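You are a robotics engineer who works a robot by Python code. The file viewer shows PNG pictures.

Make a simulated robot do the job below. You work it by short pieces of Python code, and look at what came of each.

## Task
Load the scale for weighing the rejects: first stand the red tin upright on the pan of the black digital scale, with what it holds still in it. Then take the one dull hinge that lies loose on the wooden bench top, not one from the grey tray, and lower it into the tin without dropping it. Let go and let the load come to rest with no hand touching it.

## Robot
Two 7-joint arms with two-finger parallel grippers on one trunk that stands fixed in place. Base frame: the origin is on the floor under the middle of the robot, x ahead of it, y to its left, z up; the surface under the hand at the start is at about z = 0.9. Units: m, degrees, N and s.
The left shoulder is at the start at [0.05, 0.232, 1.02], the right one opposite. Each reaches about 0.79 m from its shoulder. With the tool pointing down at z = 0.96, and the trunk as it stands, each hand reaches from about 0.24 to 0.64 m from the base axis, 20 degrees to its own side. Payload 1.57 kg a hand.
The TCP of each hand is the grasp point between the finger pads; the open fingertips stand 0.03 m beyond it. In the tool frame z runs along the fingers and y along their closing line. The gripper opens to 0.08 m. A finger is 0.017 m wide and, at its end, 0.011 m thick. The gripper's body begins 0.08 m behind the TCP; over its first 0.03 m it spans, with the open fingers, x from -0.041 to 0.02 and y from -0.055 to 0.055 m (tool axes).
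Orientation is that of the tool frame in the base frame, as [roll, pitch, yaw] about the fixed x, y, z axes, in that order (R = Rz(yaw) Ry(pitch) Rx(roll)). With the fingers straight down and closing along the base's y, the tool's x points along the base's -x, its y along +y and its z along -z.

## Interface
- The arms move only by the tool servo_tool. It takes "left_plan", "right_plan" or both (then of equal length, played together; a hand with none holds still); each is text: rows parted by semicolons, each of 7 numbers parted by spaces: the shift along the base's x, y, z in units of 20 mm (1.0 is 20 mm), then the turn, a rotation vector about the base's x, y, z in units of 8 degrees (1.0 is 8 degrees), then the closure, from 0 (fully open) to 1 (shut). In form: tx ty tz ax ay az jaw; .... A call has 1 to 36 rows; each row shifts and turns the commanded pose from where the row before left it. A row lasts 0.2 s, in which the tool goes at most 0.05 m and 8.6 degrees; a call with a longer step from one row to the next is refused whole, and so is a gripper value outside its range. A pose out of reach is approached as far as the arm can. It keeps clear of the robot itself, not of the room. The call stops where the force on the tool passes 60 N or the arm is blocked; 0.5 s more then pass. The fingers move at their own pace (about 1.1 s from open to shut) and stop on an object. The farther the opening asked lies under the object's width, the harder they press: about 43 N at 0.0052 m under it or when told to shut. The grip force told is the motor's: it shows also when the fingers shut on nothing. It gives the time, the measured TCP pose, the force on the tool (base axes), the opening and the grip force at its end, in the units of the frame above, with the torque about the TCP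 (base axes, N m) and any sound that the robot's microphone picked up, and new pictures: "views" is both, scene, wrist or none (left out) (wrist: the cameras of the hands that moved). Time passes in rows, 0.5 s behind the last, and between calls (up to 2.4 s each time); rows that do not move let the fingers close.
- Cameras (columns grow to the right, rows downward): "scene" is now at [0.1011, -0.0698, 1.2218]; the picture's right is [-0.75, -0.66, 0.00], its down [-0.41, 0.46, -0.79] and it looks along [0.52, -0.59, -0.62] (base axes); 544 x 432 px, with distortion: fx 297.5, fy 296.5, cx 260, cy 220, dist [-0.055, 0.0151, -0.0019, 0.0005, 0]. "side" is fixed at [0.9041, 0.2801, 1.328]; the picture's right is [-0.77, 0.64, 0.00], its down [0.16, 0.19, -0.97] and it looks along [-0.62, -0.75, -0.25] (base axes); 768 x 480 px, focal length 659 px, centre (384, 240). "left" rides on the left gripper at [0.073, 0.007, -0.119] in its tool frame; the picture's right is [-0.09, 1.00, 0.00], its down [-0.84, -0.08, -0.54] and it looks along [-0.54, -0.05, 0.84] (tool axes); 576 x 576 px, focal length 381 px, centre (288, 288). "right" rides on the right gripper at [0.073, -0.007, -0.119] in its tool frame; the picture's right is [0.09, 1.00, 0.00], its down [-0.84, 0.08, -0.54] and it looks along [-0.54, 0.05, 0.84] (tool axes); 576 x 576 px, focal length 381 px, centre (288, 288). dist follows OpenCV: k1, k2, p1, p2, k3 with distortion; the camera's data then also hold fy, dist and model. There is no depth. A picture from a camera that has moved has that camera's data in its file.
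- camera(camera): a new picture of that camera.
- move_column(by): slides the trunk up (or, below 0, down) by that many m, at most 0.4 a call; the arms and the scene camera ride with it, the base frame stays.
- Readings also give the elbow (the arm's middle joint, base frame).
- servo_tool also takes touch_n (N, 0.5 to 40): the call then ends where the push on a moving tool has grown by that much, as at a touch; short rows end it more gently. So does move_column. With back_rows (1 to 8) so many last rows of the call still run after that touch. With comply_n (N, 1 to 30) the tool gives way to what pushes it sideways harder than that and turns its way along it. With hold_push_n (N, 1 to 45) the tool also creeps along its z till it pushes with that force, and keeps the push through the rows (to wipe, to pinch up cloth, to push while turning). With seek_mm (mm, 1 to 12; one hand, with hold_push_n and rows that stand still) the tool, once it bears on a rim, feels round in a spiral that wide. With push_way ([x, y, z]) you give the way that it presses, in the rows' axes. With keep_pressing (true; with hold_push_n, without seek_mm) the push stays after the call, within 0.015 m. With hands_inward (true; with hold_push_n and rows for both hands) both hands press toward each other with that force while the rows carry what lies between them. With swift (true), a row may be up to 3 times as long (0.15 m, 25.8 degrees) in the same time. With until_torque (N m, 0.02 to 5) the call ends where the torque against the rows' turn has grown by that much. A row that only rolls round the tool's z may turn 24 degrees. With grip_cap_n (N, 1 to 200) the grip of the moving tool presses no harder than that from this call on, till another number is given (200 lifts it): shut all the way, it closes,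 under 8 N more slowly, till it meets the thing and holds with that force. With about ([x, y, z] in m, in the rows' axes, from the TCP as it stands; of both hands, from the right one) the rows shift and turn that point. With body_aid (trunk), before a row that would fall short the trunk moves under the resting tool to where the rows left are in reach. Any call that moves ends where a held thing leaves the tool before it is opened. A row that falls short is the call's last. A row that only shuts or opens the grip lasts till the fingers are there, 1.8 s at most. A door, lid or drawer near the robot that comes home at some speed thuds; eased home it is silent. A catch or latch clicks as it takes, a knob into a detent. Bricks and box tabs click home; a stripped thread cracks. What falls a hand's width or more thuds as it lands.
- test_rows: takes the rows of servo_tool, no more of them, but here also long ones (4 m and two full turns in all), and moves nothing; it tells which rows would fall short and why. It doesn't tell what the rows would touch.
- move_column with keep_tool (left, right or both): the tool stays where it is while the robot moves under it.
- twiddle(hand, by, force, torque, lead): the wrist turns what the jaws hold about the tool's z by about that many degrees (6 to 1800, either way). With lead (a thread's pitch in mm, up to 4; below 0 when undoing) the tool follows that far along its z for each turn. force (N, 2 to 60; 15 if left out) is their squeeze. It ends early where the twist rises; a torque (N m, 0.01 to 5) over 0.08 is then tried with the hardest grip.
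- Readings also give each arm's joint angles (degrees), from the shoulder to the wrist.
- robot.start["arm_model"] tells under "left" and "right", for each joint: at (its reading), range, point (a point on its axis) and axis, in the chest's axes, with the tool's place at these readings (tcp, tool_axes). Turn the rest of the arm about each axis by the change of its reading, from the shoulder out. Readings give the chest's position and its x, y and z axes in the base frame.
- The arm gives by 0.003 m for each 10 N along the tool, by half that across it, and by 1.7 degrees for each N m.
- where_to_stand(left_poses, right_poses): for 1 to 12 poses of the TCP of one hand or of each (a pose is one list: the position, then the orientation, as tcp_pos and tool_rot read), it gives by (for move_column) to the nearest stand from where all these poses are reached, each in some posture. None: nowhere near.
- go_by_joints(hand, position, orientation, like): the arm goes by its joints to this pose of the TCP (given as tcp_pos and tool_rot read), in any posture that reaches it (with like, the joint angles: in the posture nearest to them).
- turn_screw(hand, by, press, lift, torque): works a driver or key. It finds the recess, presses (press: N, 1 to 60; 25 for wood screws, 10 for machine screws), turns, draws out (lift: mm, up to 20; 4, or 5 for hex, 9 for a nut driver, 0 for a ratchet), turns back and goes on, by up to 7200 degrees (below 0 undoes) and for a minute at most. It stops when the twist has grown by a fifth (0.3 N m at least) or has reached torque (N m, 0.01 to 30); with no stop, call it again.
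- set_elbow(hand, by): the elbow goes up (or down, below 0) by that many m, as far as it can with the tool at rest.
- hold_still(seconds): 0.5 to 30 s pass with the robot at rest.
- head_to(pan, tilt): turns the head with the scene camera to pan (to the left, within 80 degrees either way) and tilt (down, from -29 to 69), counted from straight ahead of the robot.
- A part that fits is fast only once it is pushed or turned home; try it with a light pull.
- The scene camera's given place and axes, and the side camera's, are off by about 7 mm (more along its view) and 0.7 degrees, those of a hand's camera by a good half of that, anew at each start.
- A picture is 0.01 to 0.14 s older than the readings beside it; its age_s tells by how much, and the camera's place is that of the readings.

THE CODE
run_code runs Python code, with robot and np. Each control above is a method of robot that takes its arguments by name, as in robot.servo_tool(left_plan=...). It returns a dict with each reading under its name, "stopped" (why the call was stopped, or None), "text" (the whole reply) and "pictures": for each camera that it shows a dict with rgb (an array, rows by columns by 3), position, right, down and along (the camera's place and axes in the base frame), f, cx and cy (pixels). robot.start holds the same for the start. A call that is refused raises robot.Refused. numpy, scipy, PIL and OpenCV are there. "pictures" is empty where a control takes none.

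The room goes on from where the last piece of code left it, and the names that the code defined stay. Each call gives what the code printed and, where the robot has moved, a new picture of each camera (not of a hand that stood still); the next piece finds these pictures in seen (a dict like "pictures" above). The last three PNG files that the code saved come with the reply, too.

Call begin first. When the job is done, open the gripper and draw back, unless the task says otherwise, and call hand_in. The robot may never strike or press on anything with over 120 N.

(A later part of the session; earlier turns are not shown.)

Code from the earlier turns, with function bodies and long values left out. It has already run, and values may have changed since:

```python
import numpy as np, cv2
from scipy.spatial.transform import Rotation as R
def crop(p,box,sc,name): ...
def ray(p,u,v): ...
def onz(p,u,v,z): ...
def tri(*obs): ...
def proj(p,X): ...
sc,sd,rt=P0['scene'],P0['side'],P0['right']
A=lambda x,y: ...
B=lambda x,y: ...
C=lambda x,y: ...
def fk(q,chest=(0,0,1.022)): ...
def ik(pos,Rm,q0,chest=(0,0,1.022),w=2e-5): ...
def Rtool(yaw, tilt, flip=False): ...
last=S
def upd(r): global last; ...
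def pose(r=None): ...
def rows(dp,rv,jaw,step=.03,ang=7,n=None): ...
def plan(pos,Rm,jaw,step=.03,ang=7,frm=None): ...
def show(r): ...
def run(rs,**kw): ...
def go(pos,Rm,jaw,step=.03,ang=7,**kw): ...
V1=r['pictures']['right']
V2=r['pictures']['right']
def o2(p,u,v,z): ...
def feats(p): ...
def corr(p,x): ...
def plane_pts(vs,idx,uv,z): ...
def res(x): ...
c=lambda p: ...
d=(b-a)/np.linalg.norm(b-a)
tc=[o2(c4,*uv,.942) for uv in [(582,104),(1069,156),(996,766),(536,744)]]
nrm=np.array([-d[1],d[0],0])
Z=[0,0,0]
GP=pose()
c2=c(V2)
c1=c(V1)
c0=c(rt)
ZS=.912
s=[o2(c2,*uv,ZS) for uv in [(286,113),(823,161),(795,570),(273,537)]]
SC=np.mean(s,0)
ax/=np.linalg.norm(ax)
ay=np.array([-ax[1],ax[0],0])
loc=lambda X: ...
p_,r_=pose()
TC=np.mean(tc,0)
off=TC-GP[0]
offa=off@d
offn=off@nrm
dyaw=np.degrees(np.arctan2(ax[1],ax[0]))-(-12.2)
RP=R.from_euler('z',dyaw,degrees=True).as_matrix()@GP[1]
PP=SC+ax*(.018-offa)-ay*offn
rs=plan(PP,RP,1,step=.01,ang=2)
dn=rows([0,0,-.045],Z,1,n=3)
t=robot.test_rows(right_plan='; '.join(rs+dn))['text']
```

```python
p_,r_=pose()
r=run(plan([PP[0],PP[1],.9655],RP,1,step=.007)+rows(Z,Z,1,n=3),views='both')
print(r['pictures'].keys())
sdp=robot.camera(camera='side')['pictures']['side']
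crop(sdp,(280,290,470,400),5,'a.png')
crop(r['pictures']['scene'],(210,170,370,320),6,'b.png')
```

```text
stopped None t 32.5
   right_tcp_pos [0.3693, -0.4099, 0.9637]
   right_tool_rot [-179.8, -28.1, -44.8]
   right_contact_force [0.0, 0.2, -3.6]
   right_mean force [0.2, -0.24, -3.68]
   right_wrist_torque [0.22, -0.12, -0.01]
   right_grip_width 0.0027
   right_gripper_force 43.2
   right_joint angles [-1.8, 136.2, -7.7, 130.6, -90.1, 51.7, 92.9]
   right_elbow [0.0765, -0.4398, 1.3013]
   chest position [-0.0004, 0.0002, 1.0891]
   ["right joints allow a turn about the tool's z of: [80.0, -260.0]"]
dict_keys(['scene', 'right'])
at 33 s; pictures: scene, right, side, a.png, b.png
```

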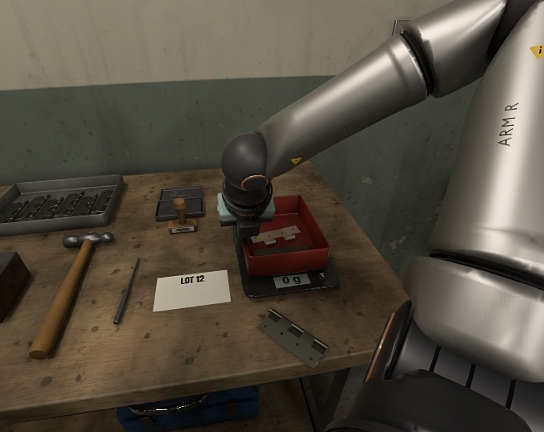

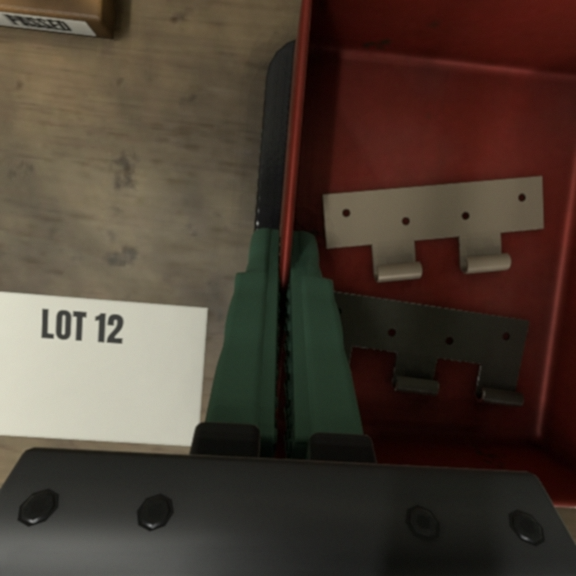

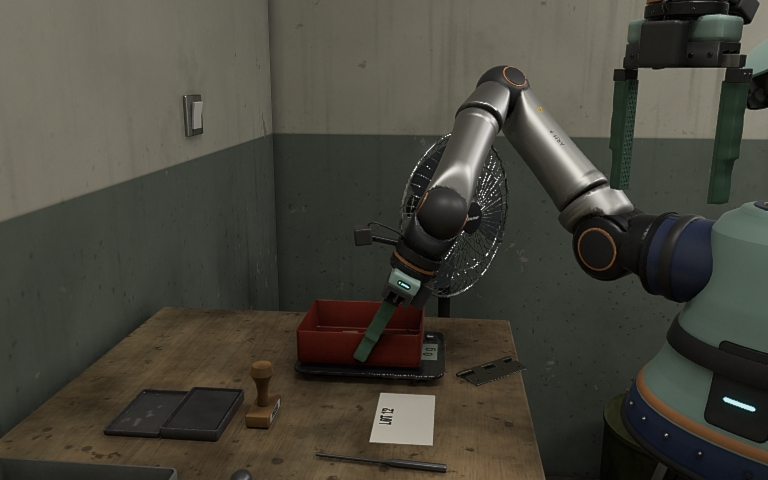

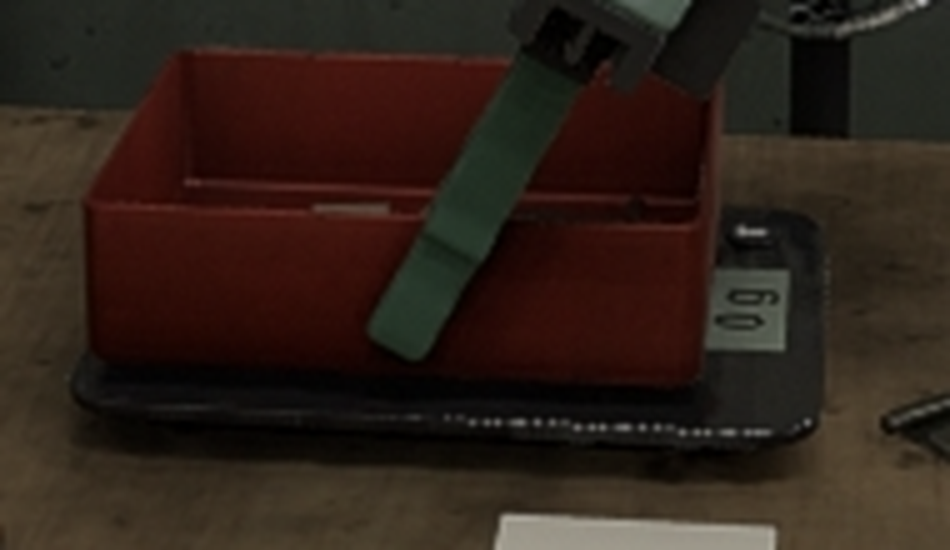

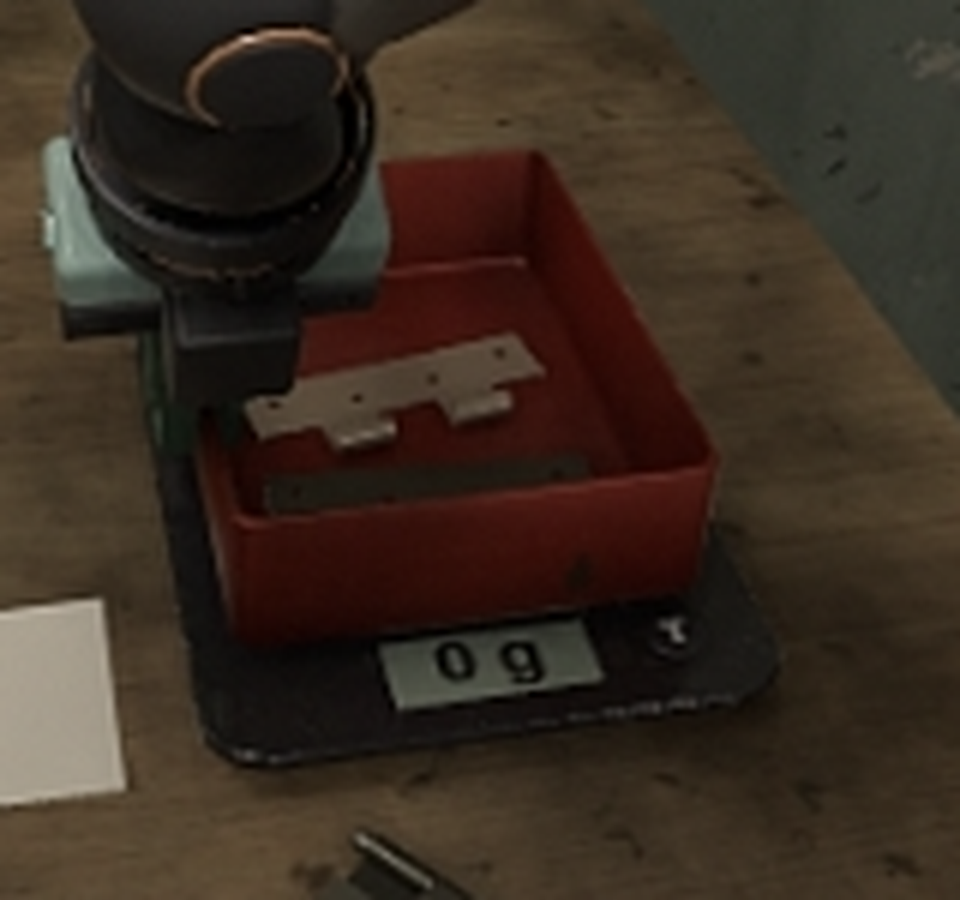

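```python
r=run(rows(ax*.003,Z,1,n=2)+rows(Z,Z,1,n=2))
print(loc(pose()[0]))
r=run(rows([0,0,-.012],Z,1,n=14),touch_n=3,views='both')
r2=upd(robot.hold_still(seconds=1));show(r2);print(loc(pose()[0]))
sdp=robot.camera(camera='side')['pictures']['side']
crop(sdp,(280,290,470,400),5,'a.png')
crop(robot.camera(camera='scene')['pictures']['scene'],(210,170,370,320),6,'b.png')
```

```text
stopped None t 33.5
   right_tcp_pos [0.3725, -0.4136, 0.9652]
   right_tool_rot [-179.9, -28.1, -44.9]
   right_contact_force [-1.1, -0.1, -4.2]
   right_mean force [0.04, -0.23, -3.48]
   right_wrist_torque [0.24, -0.14, 0.0]
   right_grip_width 0.0027
   right_gripper_force 42.8
   right_joint angles [-1.4, 131.5, -5.8, 129.9, -91.9, 56.4, 92.2]
   right_elbow [0.0712, -0.454, 1.2854]
   chest position [-0.0003, -0.0002, 1.0902]
   ["right joints allow a turn about the tool's z of: [80.0, -260.0]"]
[-0.0005  0.0694]
stopped stopped in row 9 (right hand): the force on the tool changed by as much as was asked; the commanded pose now lies on the row's line, as far along as the tool got t 35.9
   right_tcp_pos [0.3728, -0.4138, 0.9583]
   right_tool_rot [179.9, -28.0, -44.6]
   right_contact_force [-0.1, 0.0, -2.7]
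   right_wrist_torque [0.04, -0.1, -0.01]
   right_grip_width 0.0027
   right_gripper_force 42.5
   right_joint angles [-2.6, 131.4, -5.8, 130.1, -93.5, 55.9, 93.5]
   right_elbow [0.0765, -0.4539, 1.2849]
   chest position [-0.0003, 0.0, 1.0902]
   ["right joints allow a turn about the tool's z of: [80.0, -260.0]", "stopped in row 9 (right hand): the force on the tool changed by as much as was asked; the commanded pose now lies on the row's line, as far along as the tool got"]
stopped None t 36.9
   right_tcp_pos [0.3729, -0.4138, 0.9584]
   right_tool_rot [-179.9, -28.1, -44.8]
   right_contact_force [-1.2, 0.2, -2.8]
   right_mean force [-0.21, -0.08, -2.87]
   right_wrist_torque [0.06, -0.13, -0.03]
   right_grip_width 0.0027
   right_gripper_force 42.7
   right_joint angles [-2.6, 131.4, -5.8, 130.1, -93.5, 55.9, 93.5]
   right_elbow [0.0765, -0.4539, 1.2849]
   chest position [-0.0003, -0.0001, 1.0902]
[-0.0001  0.0695]
at 37 s; pictures: scene, right, side, a.png, b.png
```

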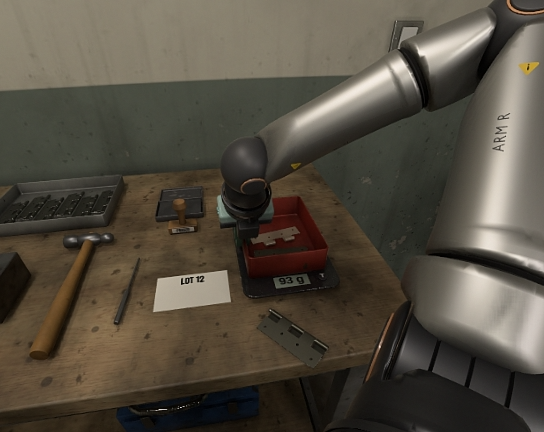

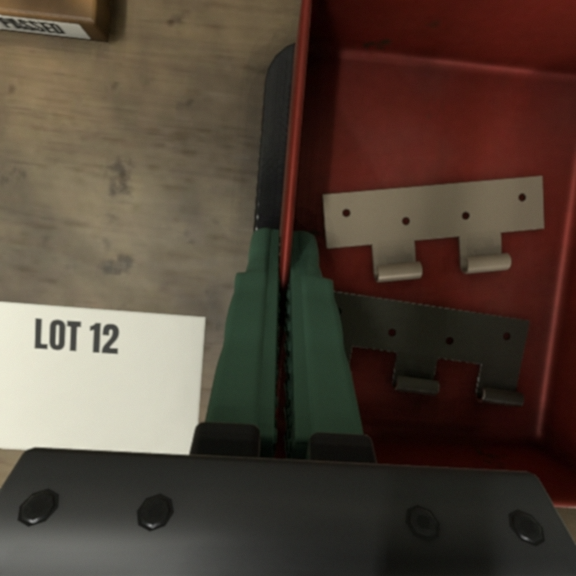

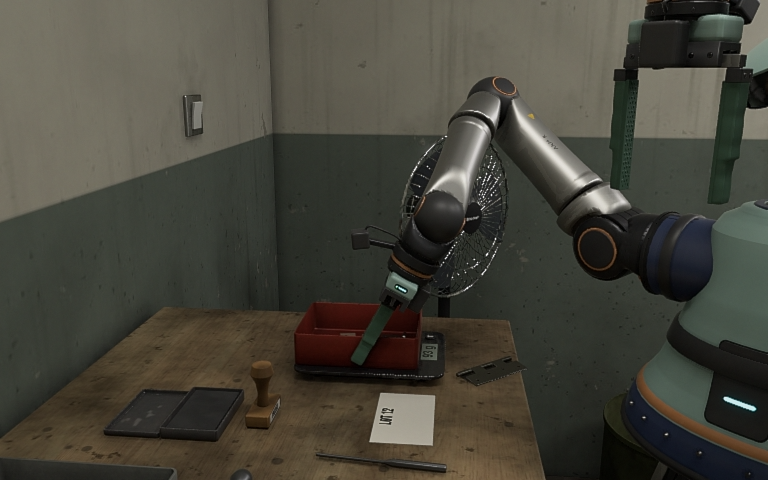

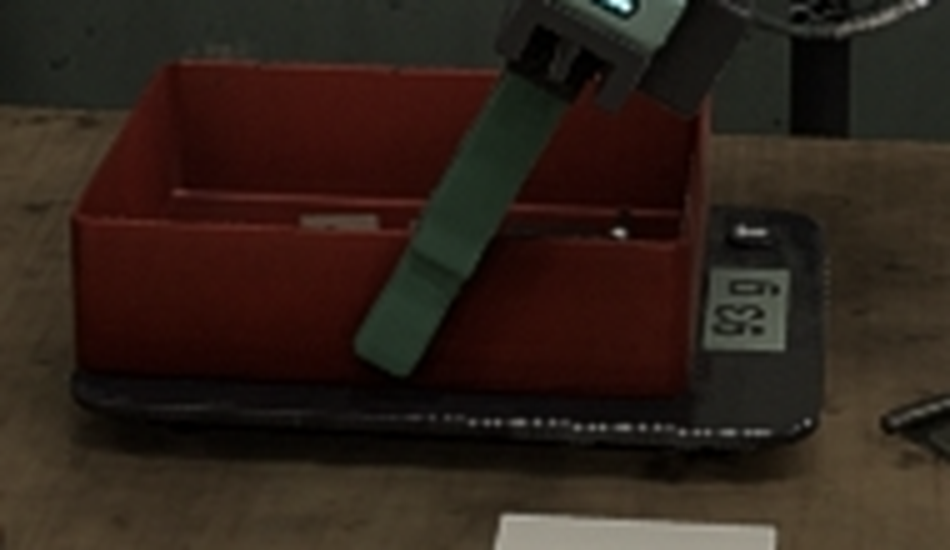

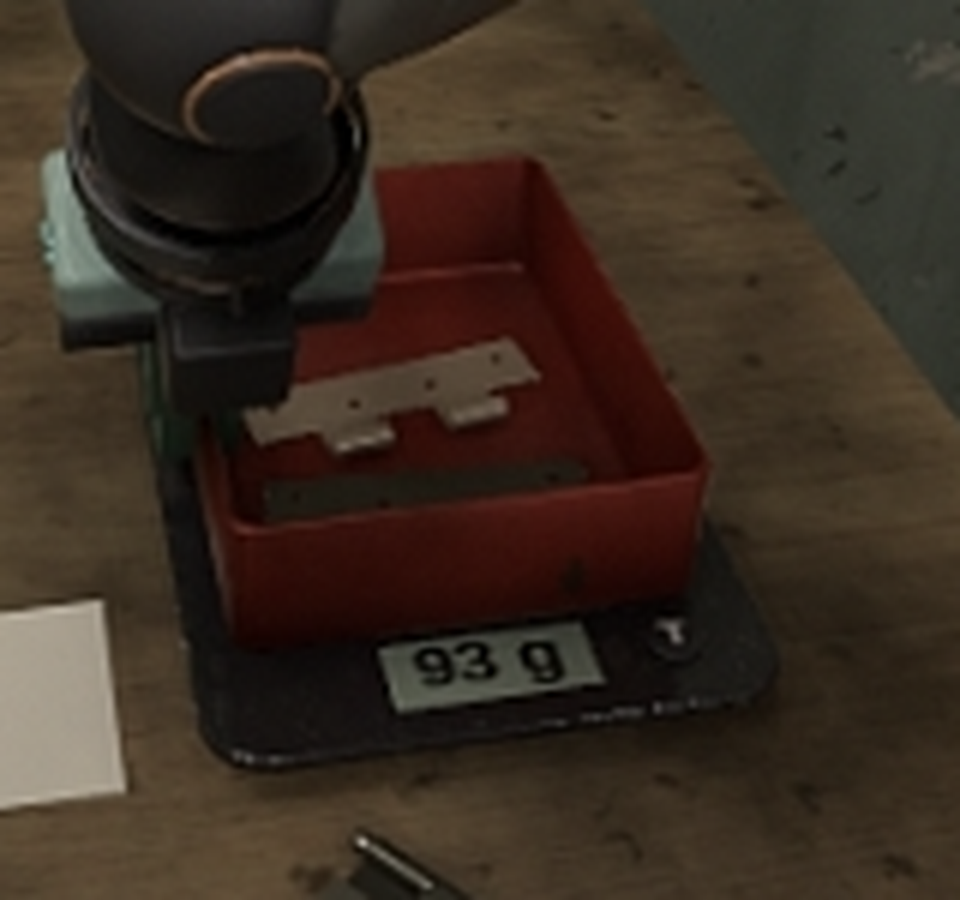

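```python
r=run(rows([0,0,.001],Z,1,n=1)+rows(-ax*.0016,Z,1,n=2)+rows([0,0,-.0023],Z,1,n=5)+rows(Z,Z,1,n=4),views='both')
print(loc(pose()[0]))
crop(r['pictures']['scene'],(210,170,370,320),6,'b.png')
```

```text
stopped None t 39.3
   right_tcp_pos [0.3699, -0.4121, 0.9583]
   right_tool_rot [179.9, -28.1, -44.7]
   right_contact_force [0.6, -0.5, -1.9]
   right_mean force [-0.15, 0.21, -0.42]
   right_wrist_torque [-0.05, -0.18, -0.01]
   right_grip_width 0.0027
   right_gripper_force 42.7
   right_joint angles [-2.3, 131.4, -6.0, 130.6, -93.6, 56.0, 93.9]
   right_elbow [0.0772, -0.453, 1.2843]
   chest position [-0.0004, 0.0001, 1.0902]
   ["right joints allow a turn about the tool's z of: [80.0, -260.0]"]
[-0.0034  0.0686]
at 39 s; pictures: scene, side, b.png
```

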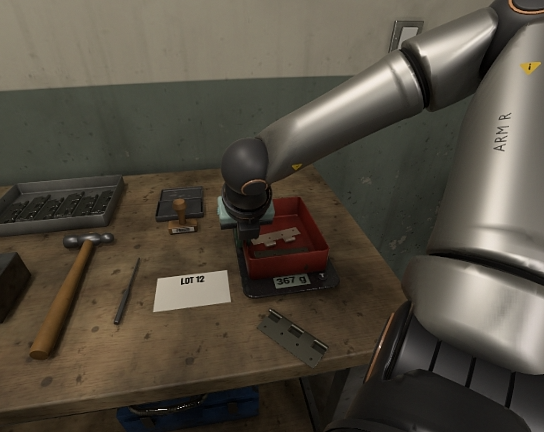

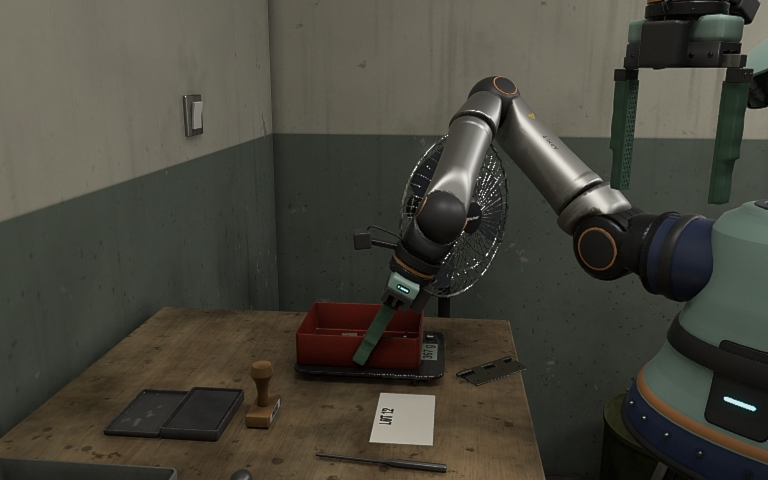

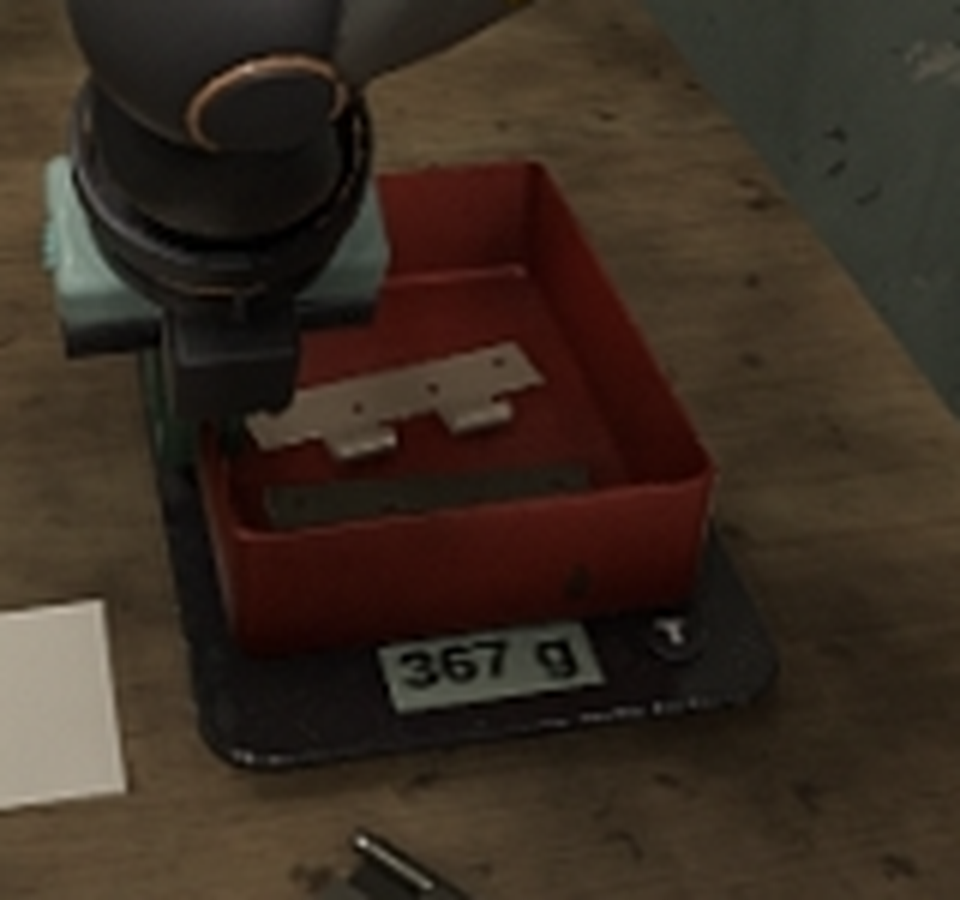

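```python
rs=[]
for j in (.93,.86,.78,.7,.7,.7): rs+=rows(Z,Z,j,n=1)
r=run(rs)
r=run(rows([0,0,.08],Z,.7,n=8))
r=go(np.array([.33,-.50,1.09]),Rtool(-45,20,True),0,step=.02,views='both')
V5=r['pictures']['right'];crop(V5,(0,0,576,576),2,'a.png')
crop(r['pictures']['scene'],(210,170,370,320),6,'b.png')
```

```text
stopped None t 41.5
   right_tcp_pos [0.3694, -0.4126, 0.9555]
   right_tool_rot [180.0, -28.2, -45.1]
   right_contact_force [-0.2, -0.5, -0.1]
   right_mean force [-0.06, -0.2, 0.02]
   right_wrist_torque [0.01, 0.0, 0.01]
   right_grip_width 0.0239
   right_gripper_force 0.0
   right_joint angles [-2.7, 131.4, -5.9, 130.7, -94.0, 56.0, 94.6]
   right_elbow [0.0797, -0.454, 1.2804]
   chest position [-0.0004, 0.0001, 1.0902]
   ["right joints allow a turn about the tool's z of: [80.0, -260.0]"]
stopped None t 43.6
   right_tcp_pos [0.3719, -0.4129, 1.0362]
   right_tool_rot [180.0, -28.2, -45.1]
   right_contact_force [0.7, 0.5, 0.3]
   right_wrist_torque [-0.03, 0.0, 0.01]
   right_grip_width 0.0239
   right_gripper_force 0.0
   right_joint angles [7.2, 131.2, 0.4, 124.9, -79.7, 67.8, 81.5]
   right_elbow [0.0452, -0.4542, 1.2849]
   chest position [-0.0004, 0.0001, 1.0897]
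   ["right joints allow a turn about the tool's z of: [90.0, -250.0]"]
stopped None t 45.3
   right_tcp_pos [0.3293, -0.4989, 1.0903]
   right_tool_rot [-179.8, -19.7, -44.8]
   right_contact_force [-0.4, -0.2, 0.9]
   right_wrist_torque [0.04, -0.02, 0.02]
   right_grip_width 0.0795
   right_gripper_force 0.0
   right_joint angles [25.2, 126.5, -12.4, 108.4, -69.0, 82.2, 52.8]
   right_elbow [-0.0039, -0.4726, 1.2539]
   chest position [-0.0005, 0.0001, 1.0897]
   ["right joints allow a turn about the tool's z of: [130.0, -230.0]"]
at 45 s; pictures: scene, right, side, a.png, b.png
```

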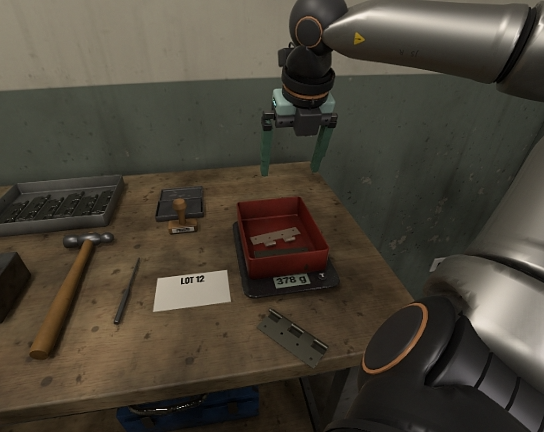

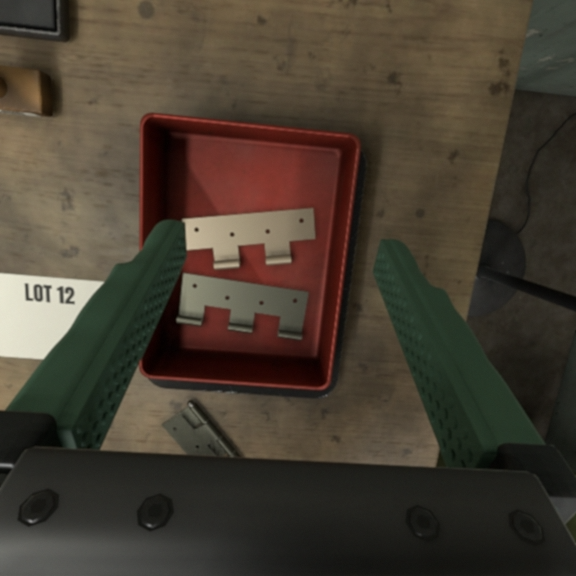

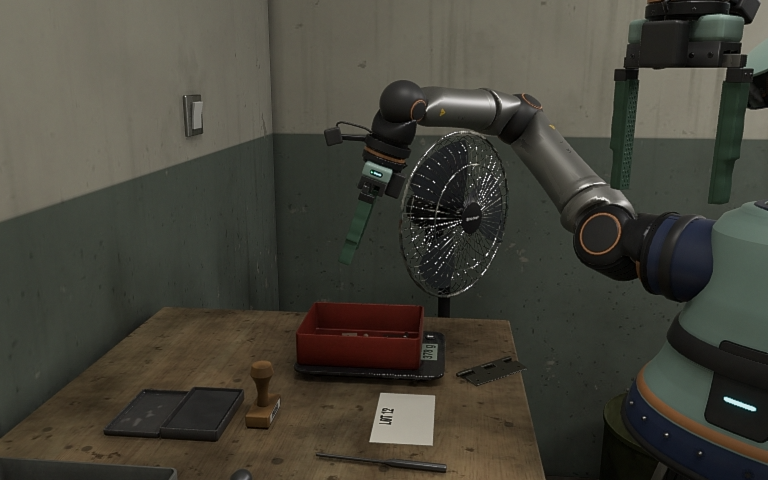

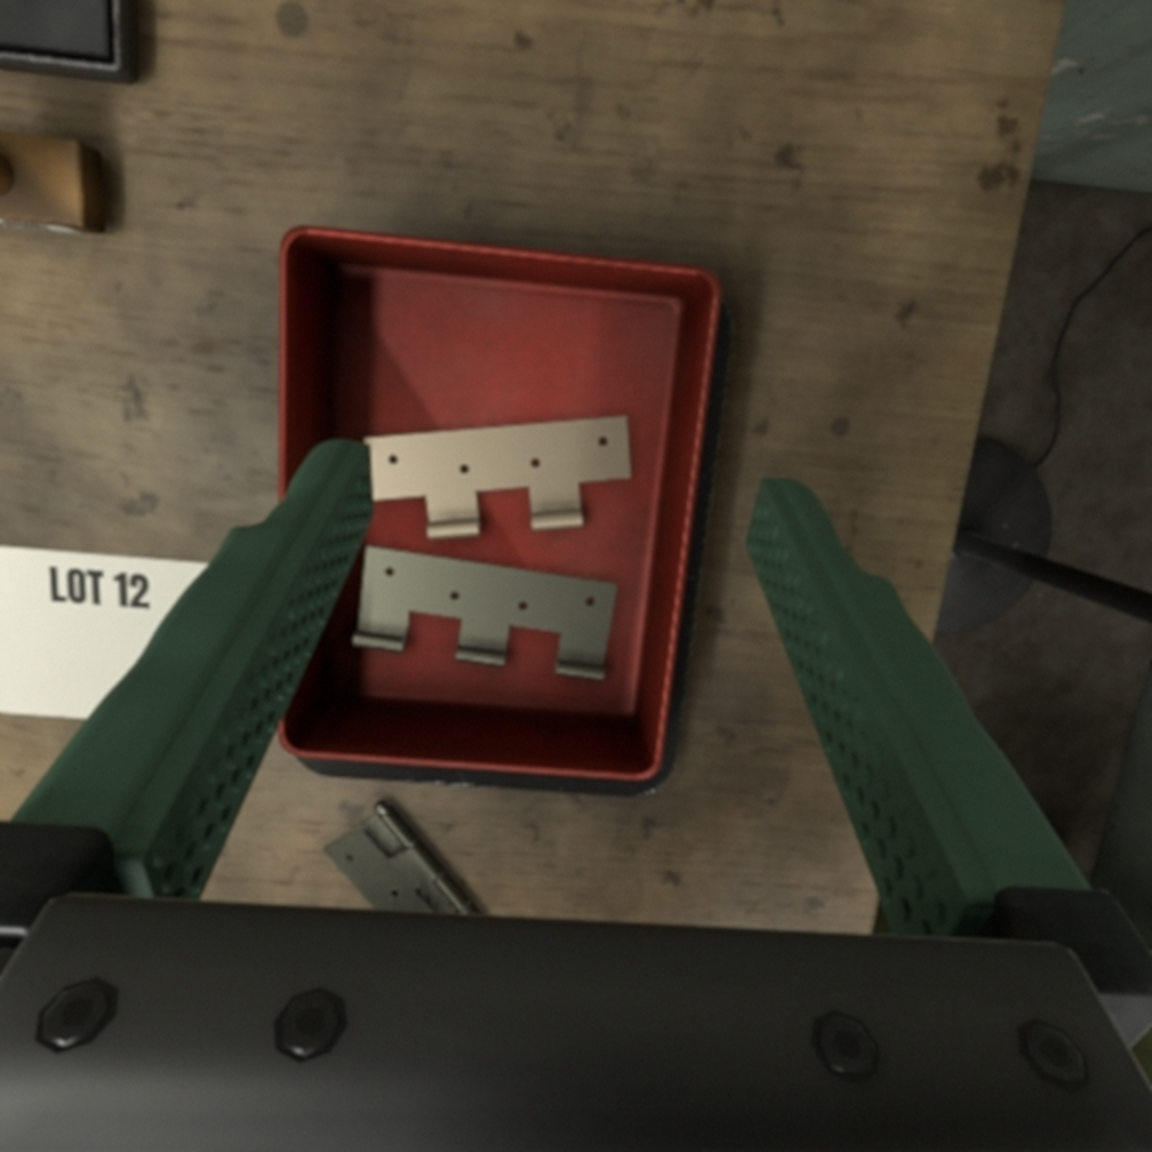

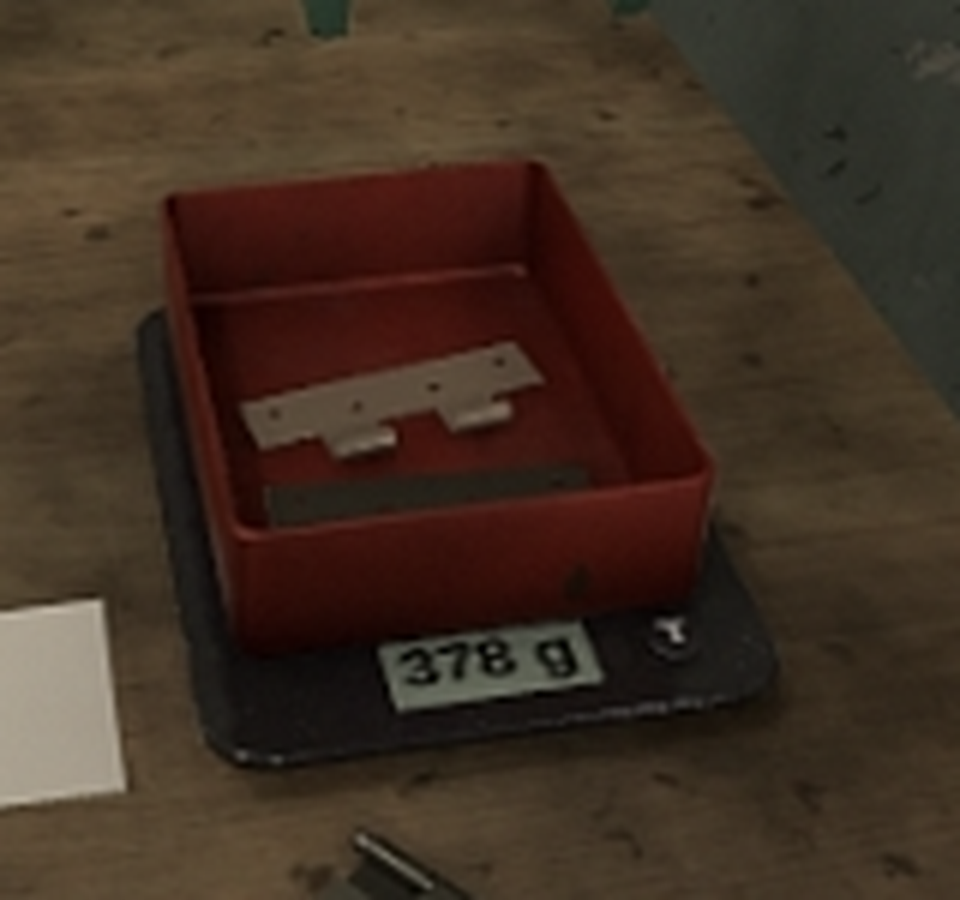

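```python
c5=c(V5)
print('rim',[loc(o2(c5,*uv,.960)) for uv in [(281,224),(723,270),(660,783),(278,748)]])
print('leaf1',[loc(o2(c5,*uv,.916)) for uv in [(366,438),(627,416),(631,478),(373,501)]])
print('hinge', tri((c0,230+433/5,10+768/5),(c2,183/2,149/2),(c1,84,166),(c5,324/2,848/2)))
print('pin', tri((c0,230+250/5,10+762/5),(c2,248/2,217/2),(c1,115,199),(c5,381/2,803/2)))
print('pin2', tri((c0,230+350/5,10+150/5),(c2,42/2,372/2),(c1,19,267)))
print('corner', onz(c0,230+567/5,10+192/5,.90))
q=np.array(last['right_joint angles'])
for zc in (.99,.96,.93):
  for name,pos,yaw,tilt in [('above',[.215,-.315,1.02],-5,0),('hinge',[.215,-.315,.926],-5,0),('tin',[.375,-.51,.945],45,0)]:
    qq,e=ik(np.array(pos),Rtool(yaw,tilt,True),q,chest=(0,0,zc))
    print(zc,name,qq.round(0),round(e,4),fk(qq,(0,0,zc))[2][3].round(2))
r=upd(robot.head_to(pan=-10,tilt=35));crop(r['pictures']['scene'],(0,0,544,432),2,'a.png')
```

```text
rim [array([0.1057, 0.0704]), array([ 0.1057, -0.0696]), array([-0.0761, -0.0704]), array([-0.0723,  0.0709])]
leaf1 [array([0.0389, 0.0524]), array([ 0.0565, -0.0482]), array([ 0.0325, -0.0523]), array([0.0145, 0.049 ])]
hinge (array([ 0.2651, -0.3004,  0.895 ]), [0.0003, 0.0006, 0.0022, 0.002])
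pin (array([ 0.2662, -0.3389,  0.8983]), [0.0008, 0.001, 0.0009, 0.002])
pin2 (array([ 0.161 , -0.3287,  0.8994]), [0.0009, 0.0016, 0.0025])
corner [ 0.1634 -0.2911  0.9   ]
0.99 above [ 29. 129.  10. 125. -36. 100.  38.] 0.0 [-0.02 -0.46  1.17]
0.99 hinge [ 33. 122.  -4. 140. -49.  88.  44.] 0.0 [-0.02 -0.48  1.13]
0.99 tin [ -8. 119.   9.  84. -61.  93. -46.] 0.0 [ 0.09 -0.49  1.13]
0.96 above [ 27. 132.  14. 119. -33. 103.  36.] 0.0 [-0.03 -0.45  1.15]
0.96 hinge [ 32. 124.   2. 136. -44.  92.  42.] 0.0 [-0.02 -0.48  1.11]
0.96 tin [ -9. 122.  11.  80. -59.  96. -48.] 0.0 [ 0.09 -0.48  1.11]
0.93 above [ 26. 135.  16. 113. -31. 107.  34.] 0.0 [-0.02 -0.44  1.13]
0.93 hinge [ 30. 126.   6. 131. -40.  96.  40.] 0.0 [-0.02 -0.47  1.09]
0.93 tin [-10. 125.  13.  75. -57. 100. -50.] 0.0 [ 0.1  -0.47  1.1 ]
at 47 s; pictures: scene, side, a.png
```

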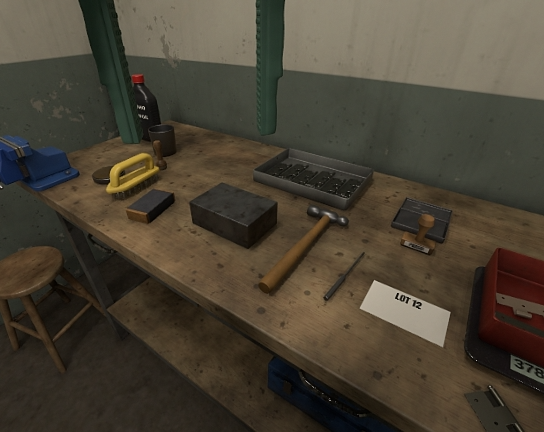

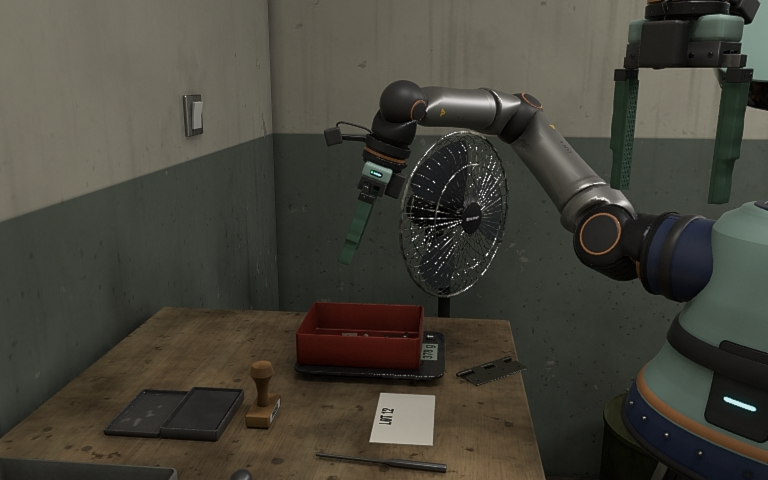

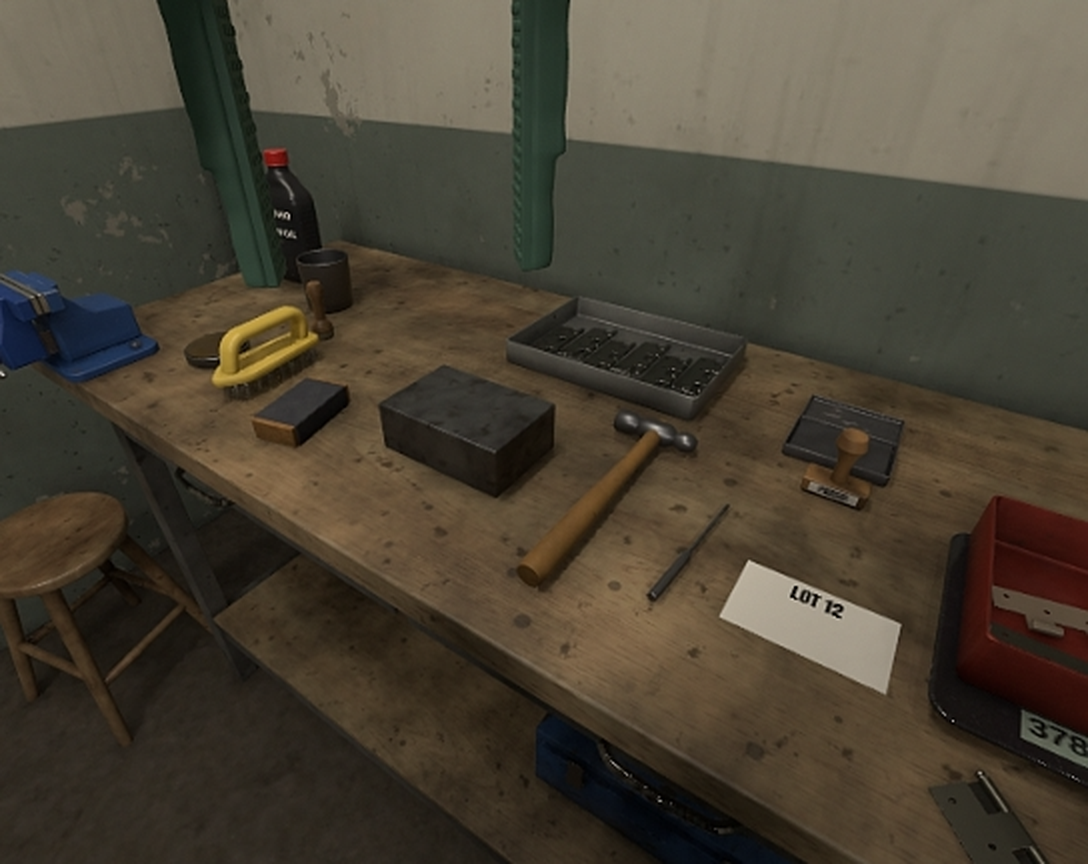

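```python
upd(robot.head_to(pan=-55,tilt=45))
r=go(np.array([.30,-.43,1.06]),Rtool(-5.5,8,True),0,step=.02,ang=5)
r=upd(robot.move_column(by=-0.125,keep_tool='right'));show(r);print(r['left_tcp_pos'])
rs=plan([.214,-.316,1.0],Rtool(-5.5,0,True),.1,step=.015)
print(robot.test_rows(right_plan='; '.join(rs+rows([0,0,-.075],Z,.1,n=4)))['text'])
```

```text
stopped None t 50.7
   right_tcp_pos [0.2994, -0.4306, 1.06]
   right_tool_rot [179.7, -8.1, -5.4]
   right_contact_force [0.7, -0.6, -0.2]
   right_wrist_torque [-0.03, 0.04, 0.04]
   right_grip_width 0.0795
   right_gripper_force 0.1
   right_joint angles [31.0, 118.5, -11.7, 115.6, -61.7, 90.7, 22.3]
   right_elbow [-0.0027, -0.4912, 1.2181]
   chest position [-0.0004, 0.0001, 1.0898]
   ["right joints allow a turn about the tool's z of: [170.0, -200.0]"]
stopped None t 53.2
   right_tcp_pos [0.2995, -0.431, 1.0622]
   right_tool_rot [179.6, -8.0, -5.4]
   right_contact_force [-0.3, 0.1, 1.0]
   right_wrist_torque [0.01, 0.02, -0.01]
   right_grip_width 0.0795
   right_gripper_force 0.0
   right_joint angles [18.0, 129.8, 8.4, 94.9, -49.1, 103.4, 14.5]
   right_elbow [0.0122, -0.4549, 1.1517]
   chest position [-0.0002, -0.0008, 0.9662]
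[0.3467, -0.0111, 1.1304]
every row is in reach
at 53 s; pictures: scene, right, left, side
```

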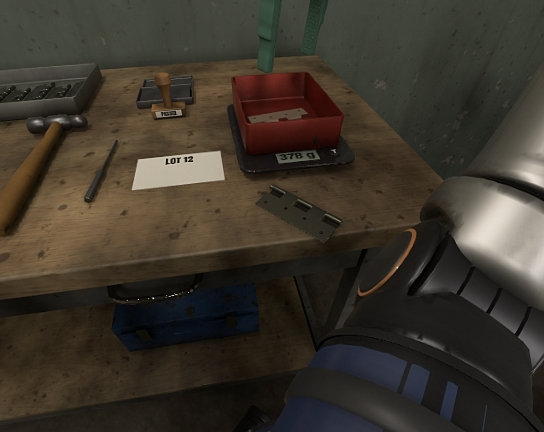

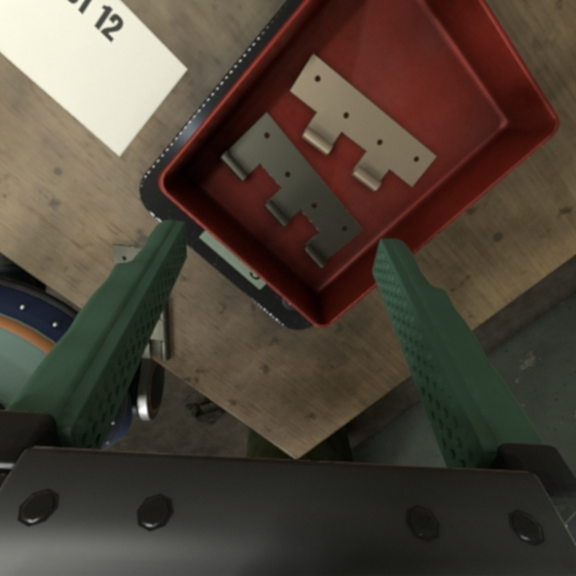

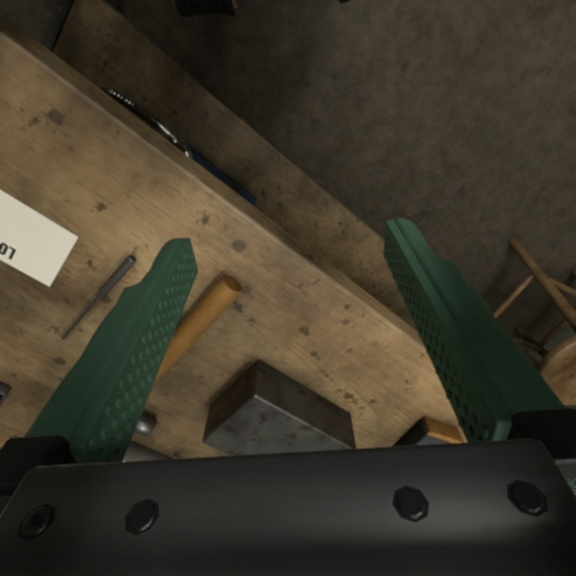

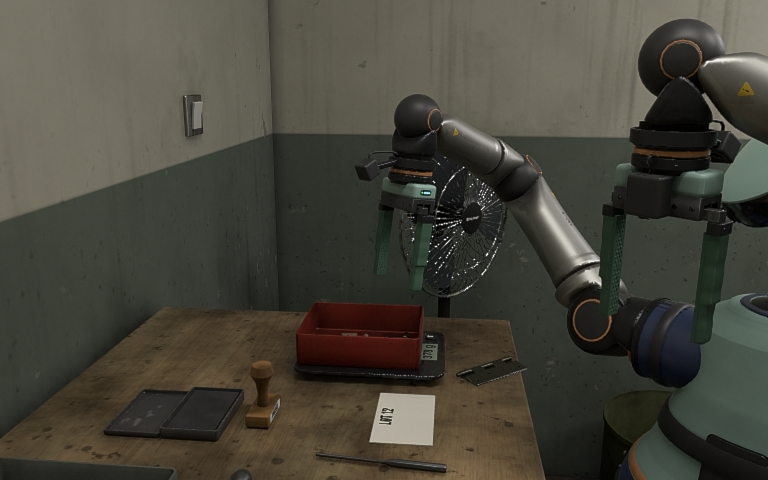

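```python
RH=Rtool(-5.5,0,True)
r=go([.214,-.316,1.03],RH,.1,step=.015,views='wrist');V6=r['pictures']['right']
r=run(plan([.214,-.316,.96],RH,.15,step=.012)+rows(Z,Z,.15,n=2),views='both');V7=r['pictures']['right']
crop(V6,(144,100,432,388),4,'a.png');crop(V7,(144,100,432,388),4,'b.png')
crop(r['pictures']['scene'],(230,140,370,260),7,'c.png')
```

```text
stopped None t 55.7
   right_tcp_pos [0.2136, -0.3153, 1.0278]
   right_tool_rot [-179.7, 0.0, -5.5]
   right_contact_force [0.4, 0.1, -0.3]
   right_wrist_torque [0.01, 0.03, 0.01]
   right_grip_width 0.072
   right_gripper_force 0.1
   right_joint angles [28.5, 134.9, 11.1, 119.0, -31.7, 102.1, 33.9]
   right_elbow [-0.0348, -0.4358, 1.1617]
   chest position [-0.0001, -0.0008, 0.9662]
   ["right joints allow a turn about the tool's z of: [140.0, -220.0]"]
stopped None t 57.4
   right_tcp_pos [0.2127, -0.3155, 0.9608]
   right_tool_rot [-179.8, -0.4, -5.5]
   right_contact_force [-0.7, -0.5, 0.3]
   right_mean force [0.32, -0.75, -0.09]
   right_wrist_torque [-0.03, 0.0, -0.02]
   right_grip_width 0.0679
   right_gripper_force 0.1
   right_joint angles [32.1, 129.4, 3.1, 131.6, -38.9, 93.6, 38.2]
   right_elbow [-0.0342, -0.4595, 1.1374]
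   chest position [-0.0001, -0.0008, 0.9662]
   ["right joints allow a turn about the tool's z of: [140.0, -230.0]"]
at 57 s; pictures: scene, right, side, a.png, b.png, c.png
```

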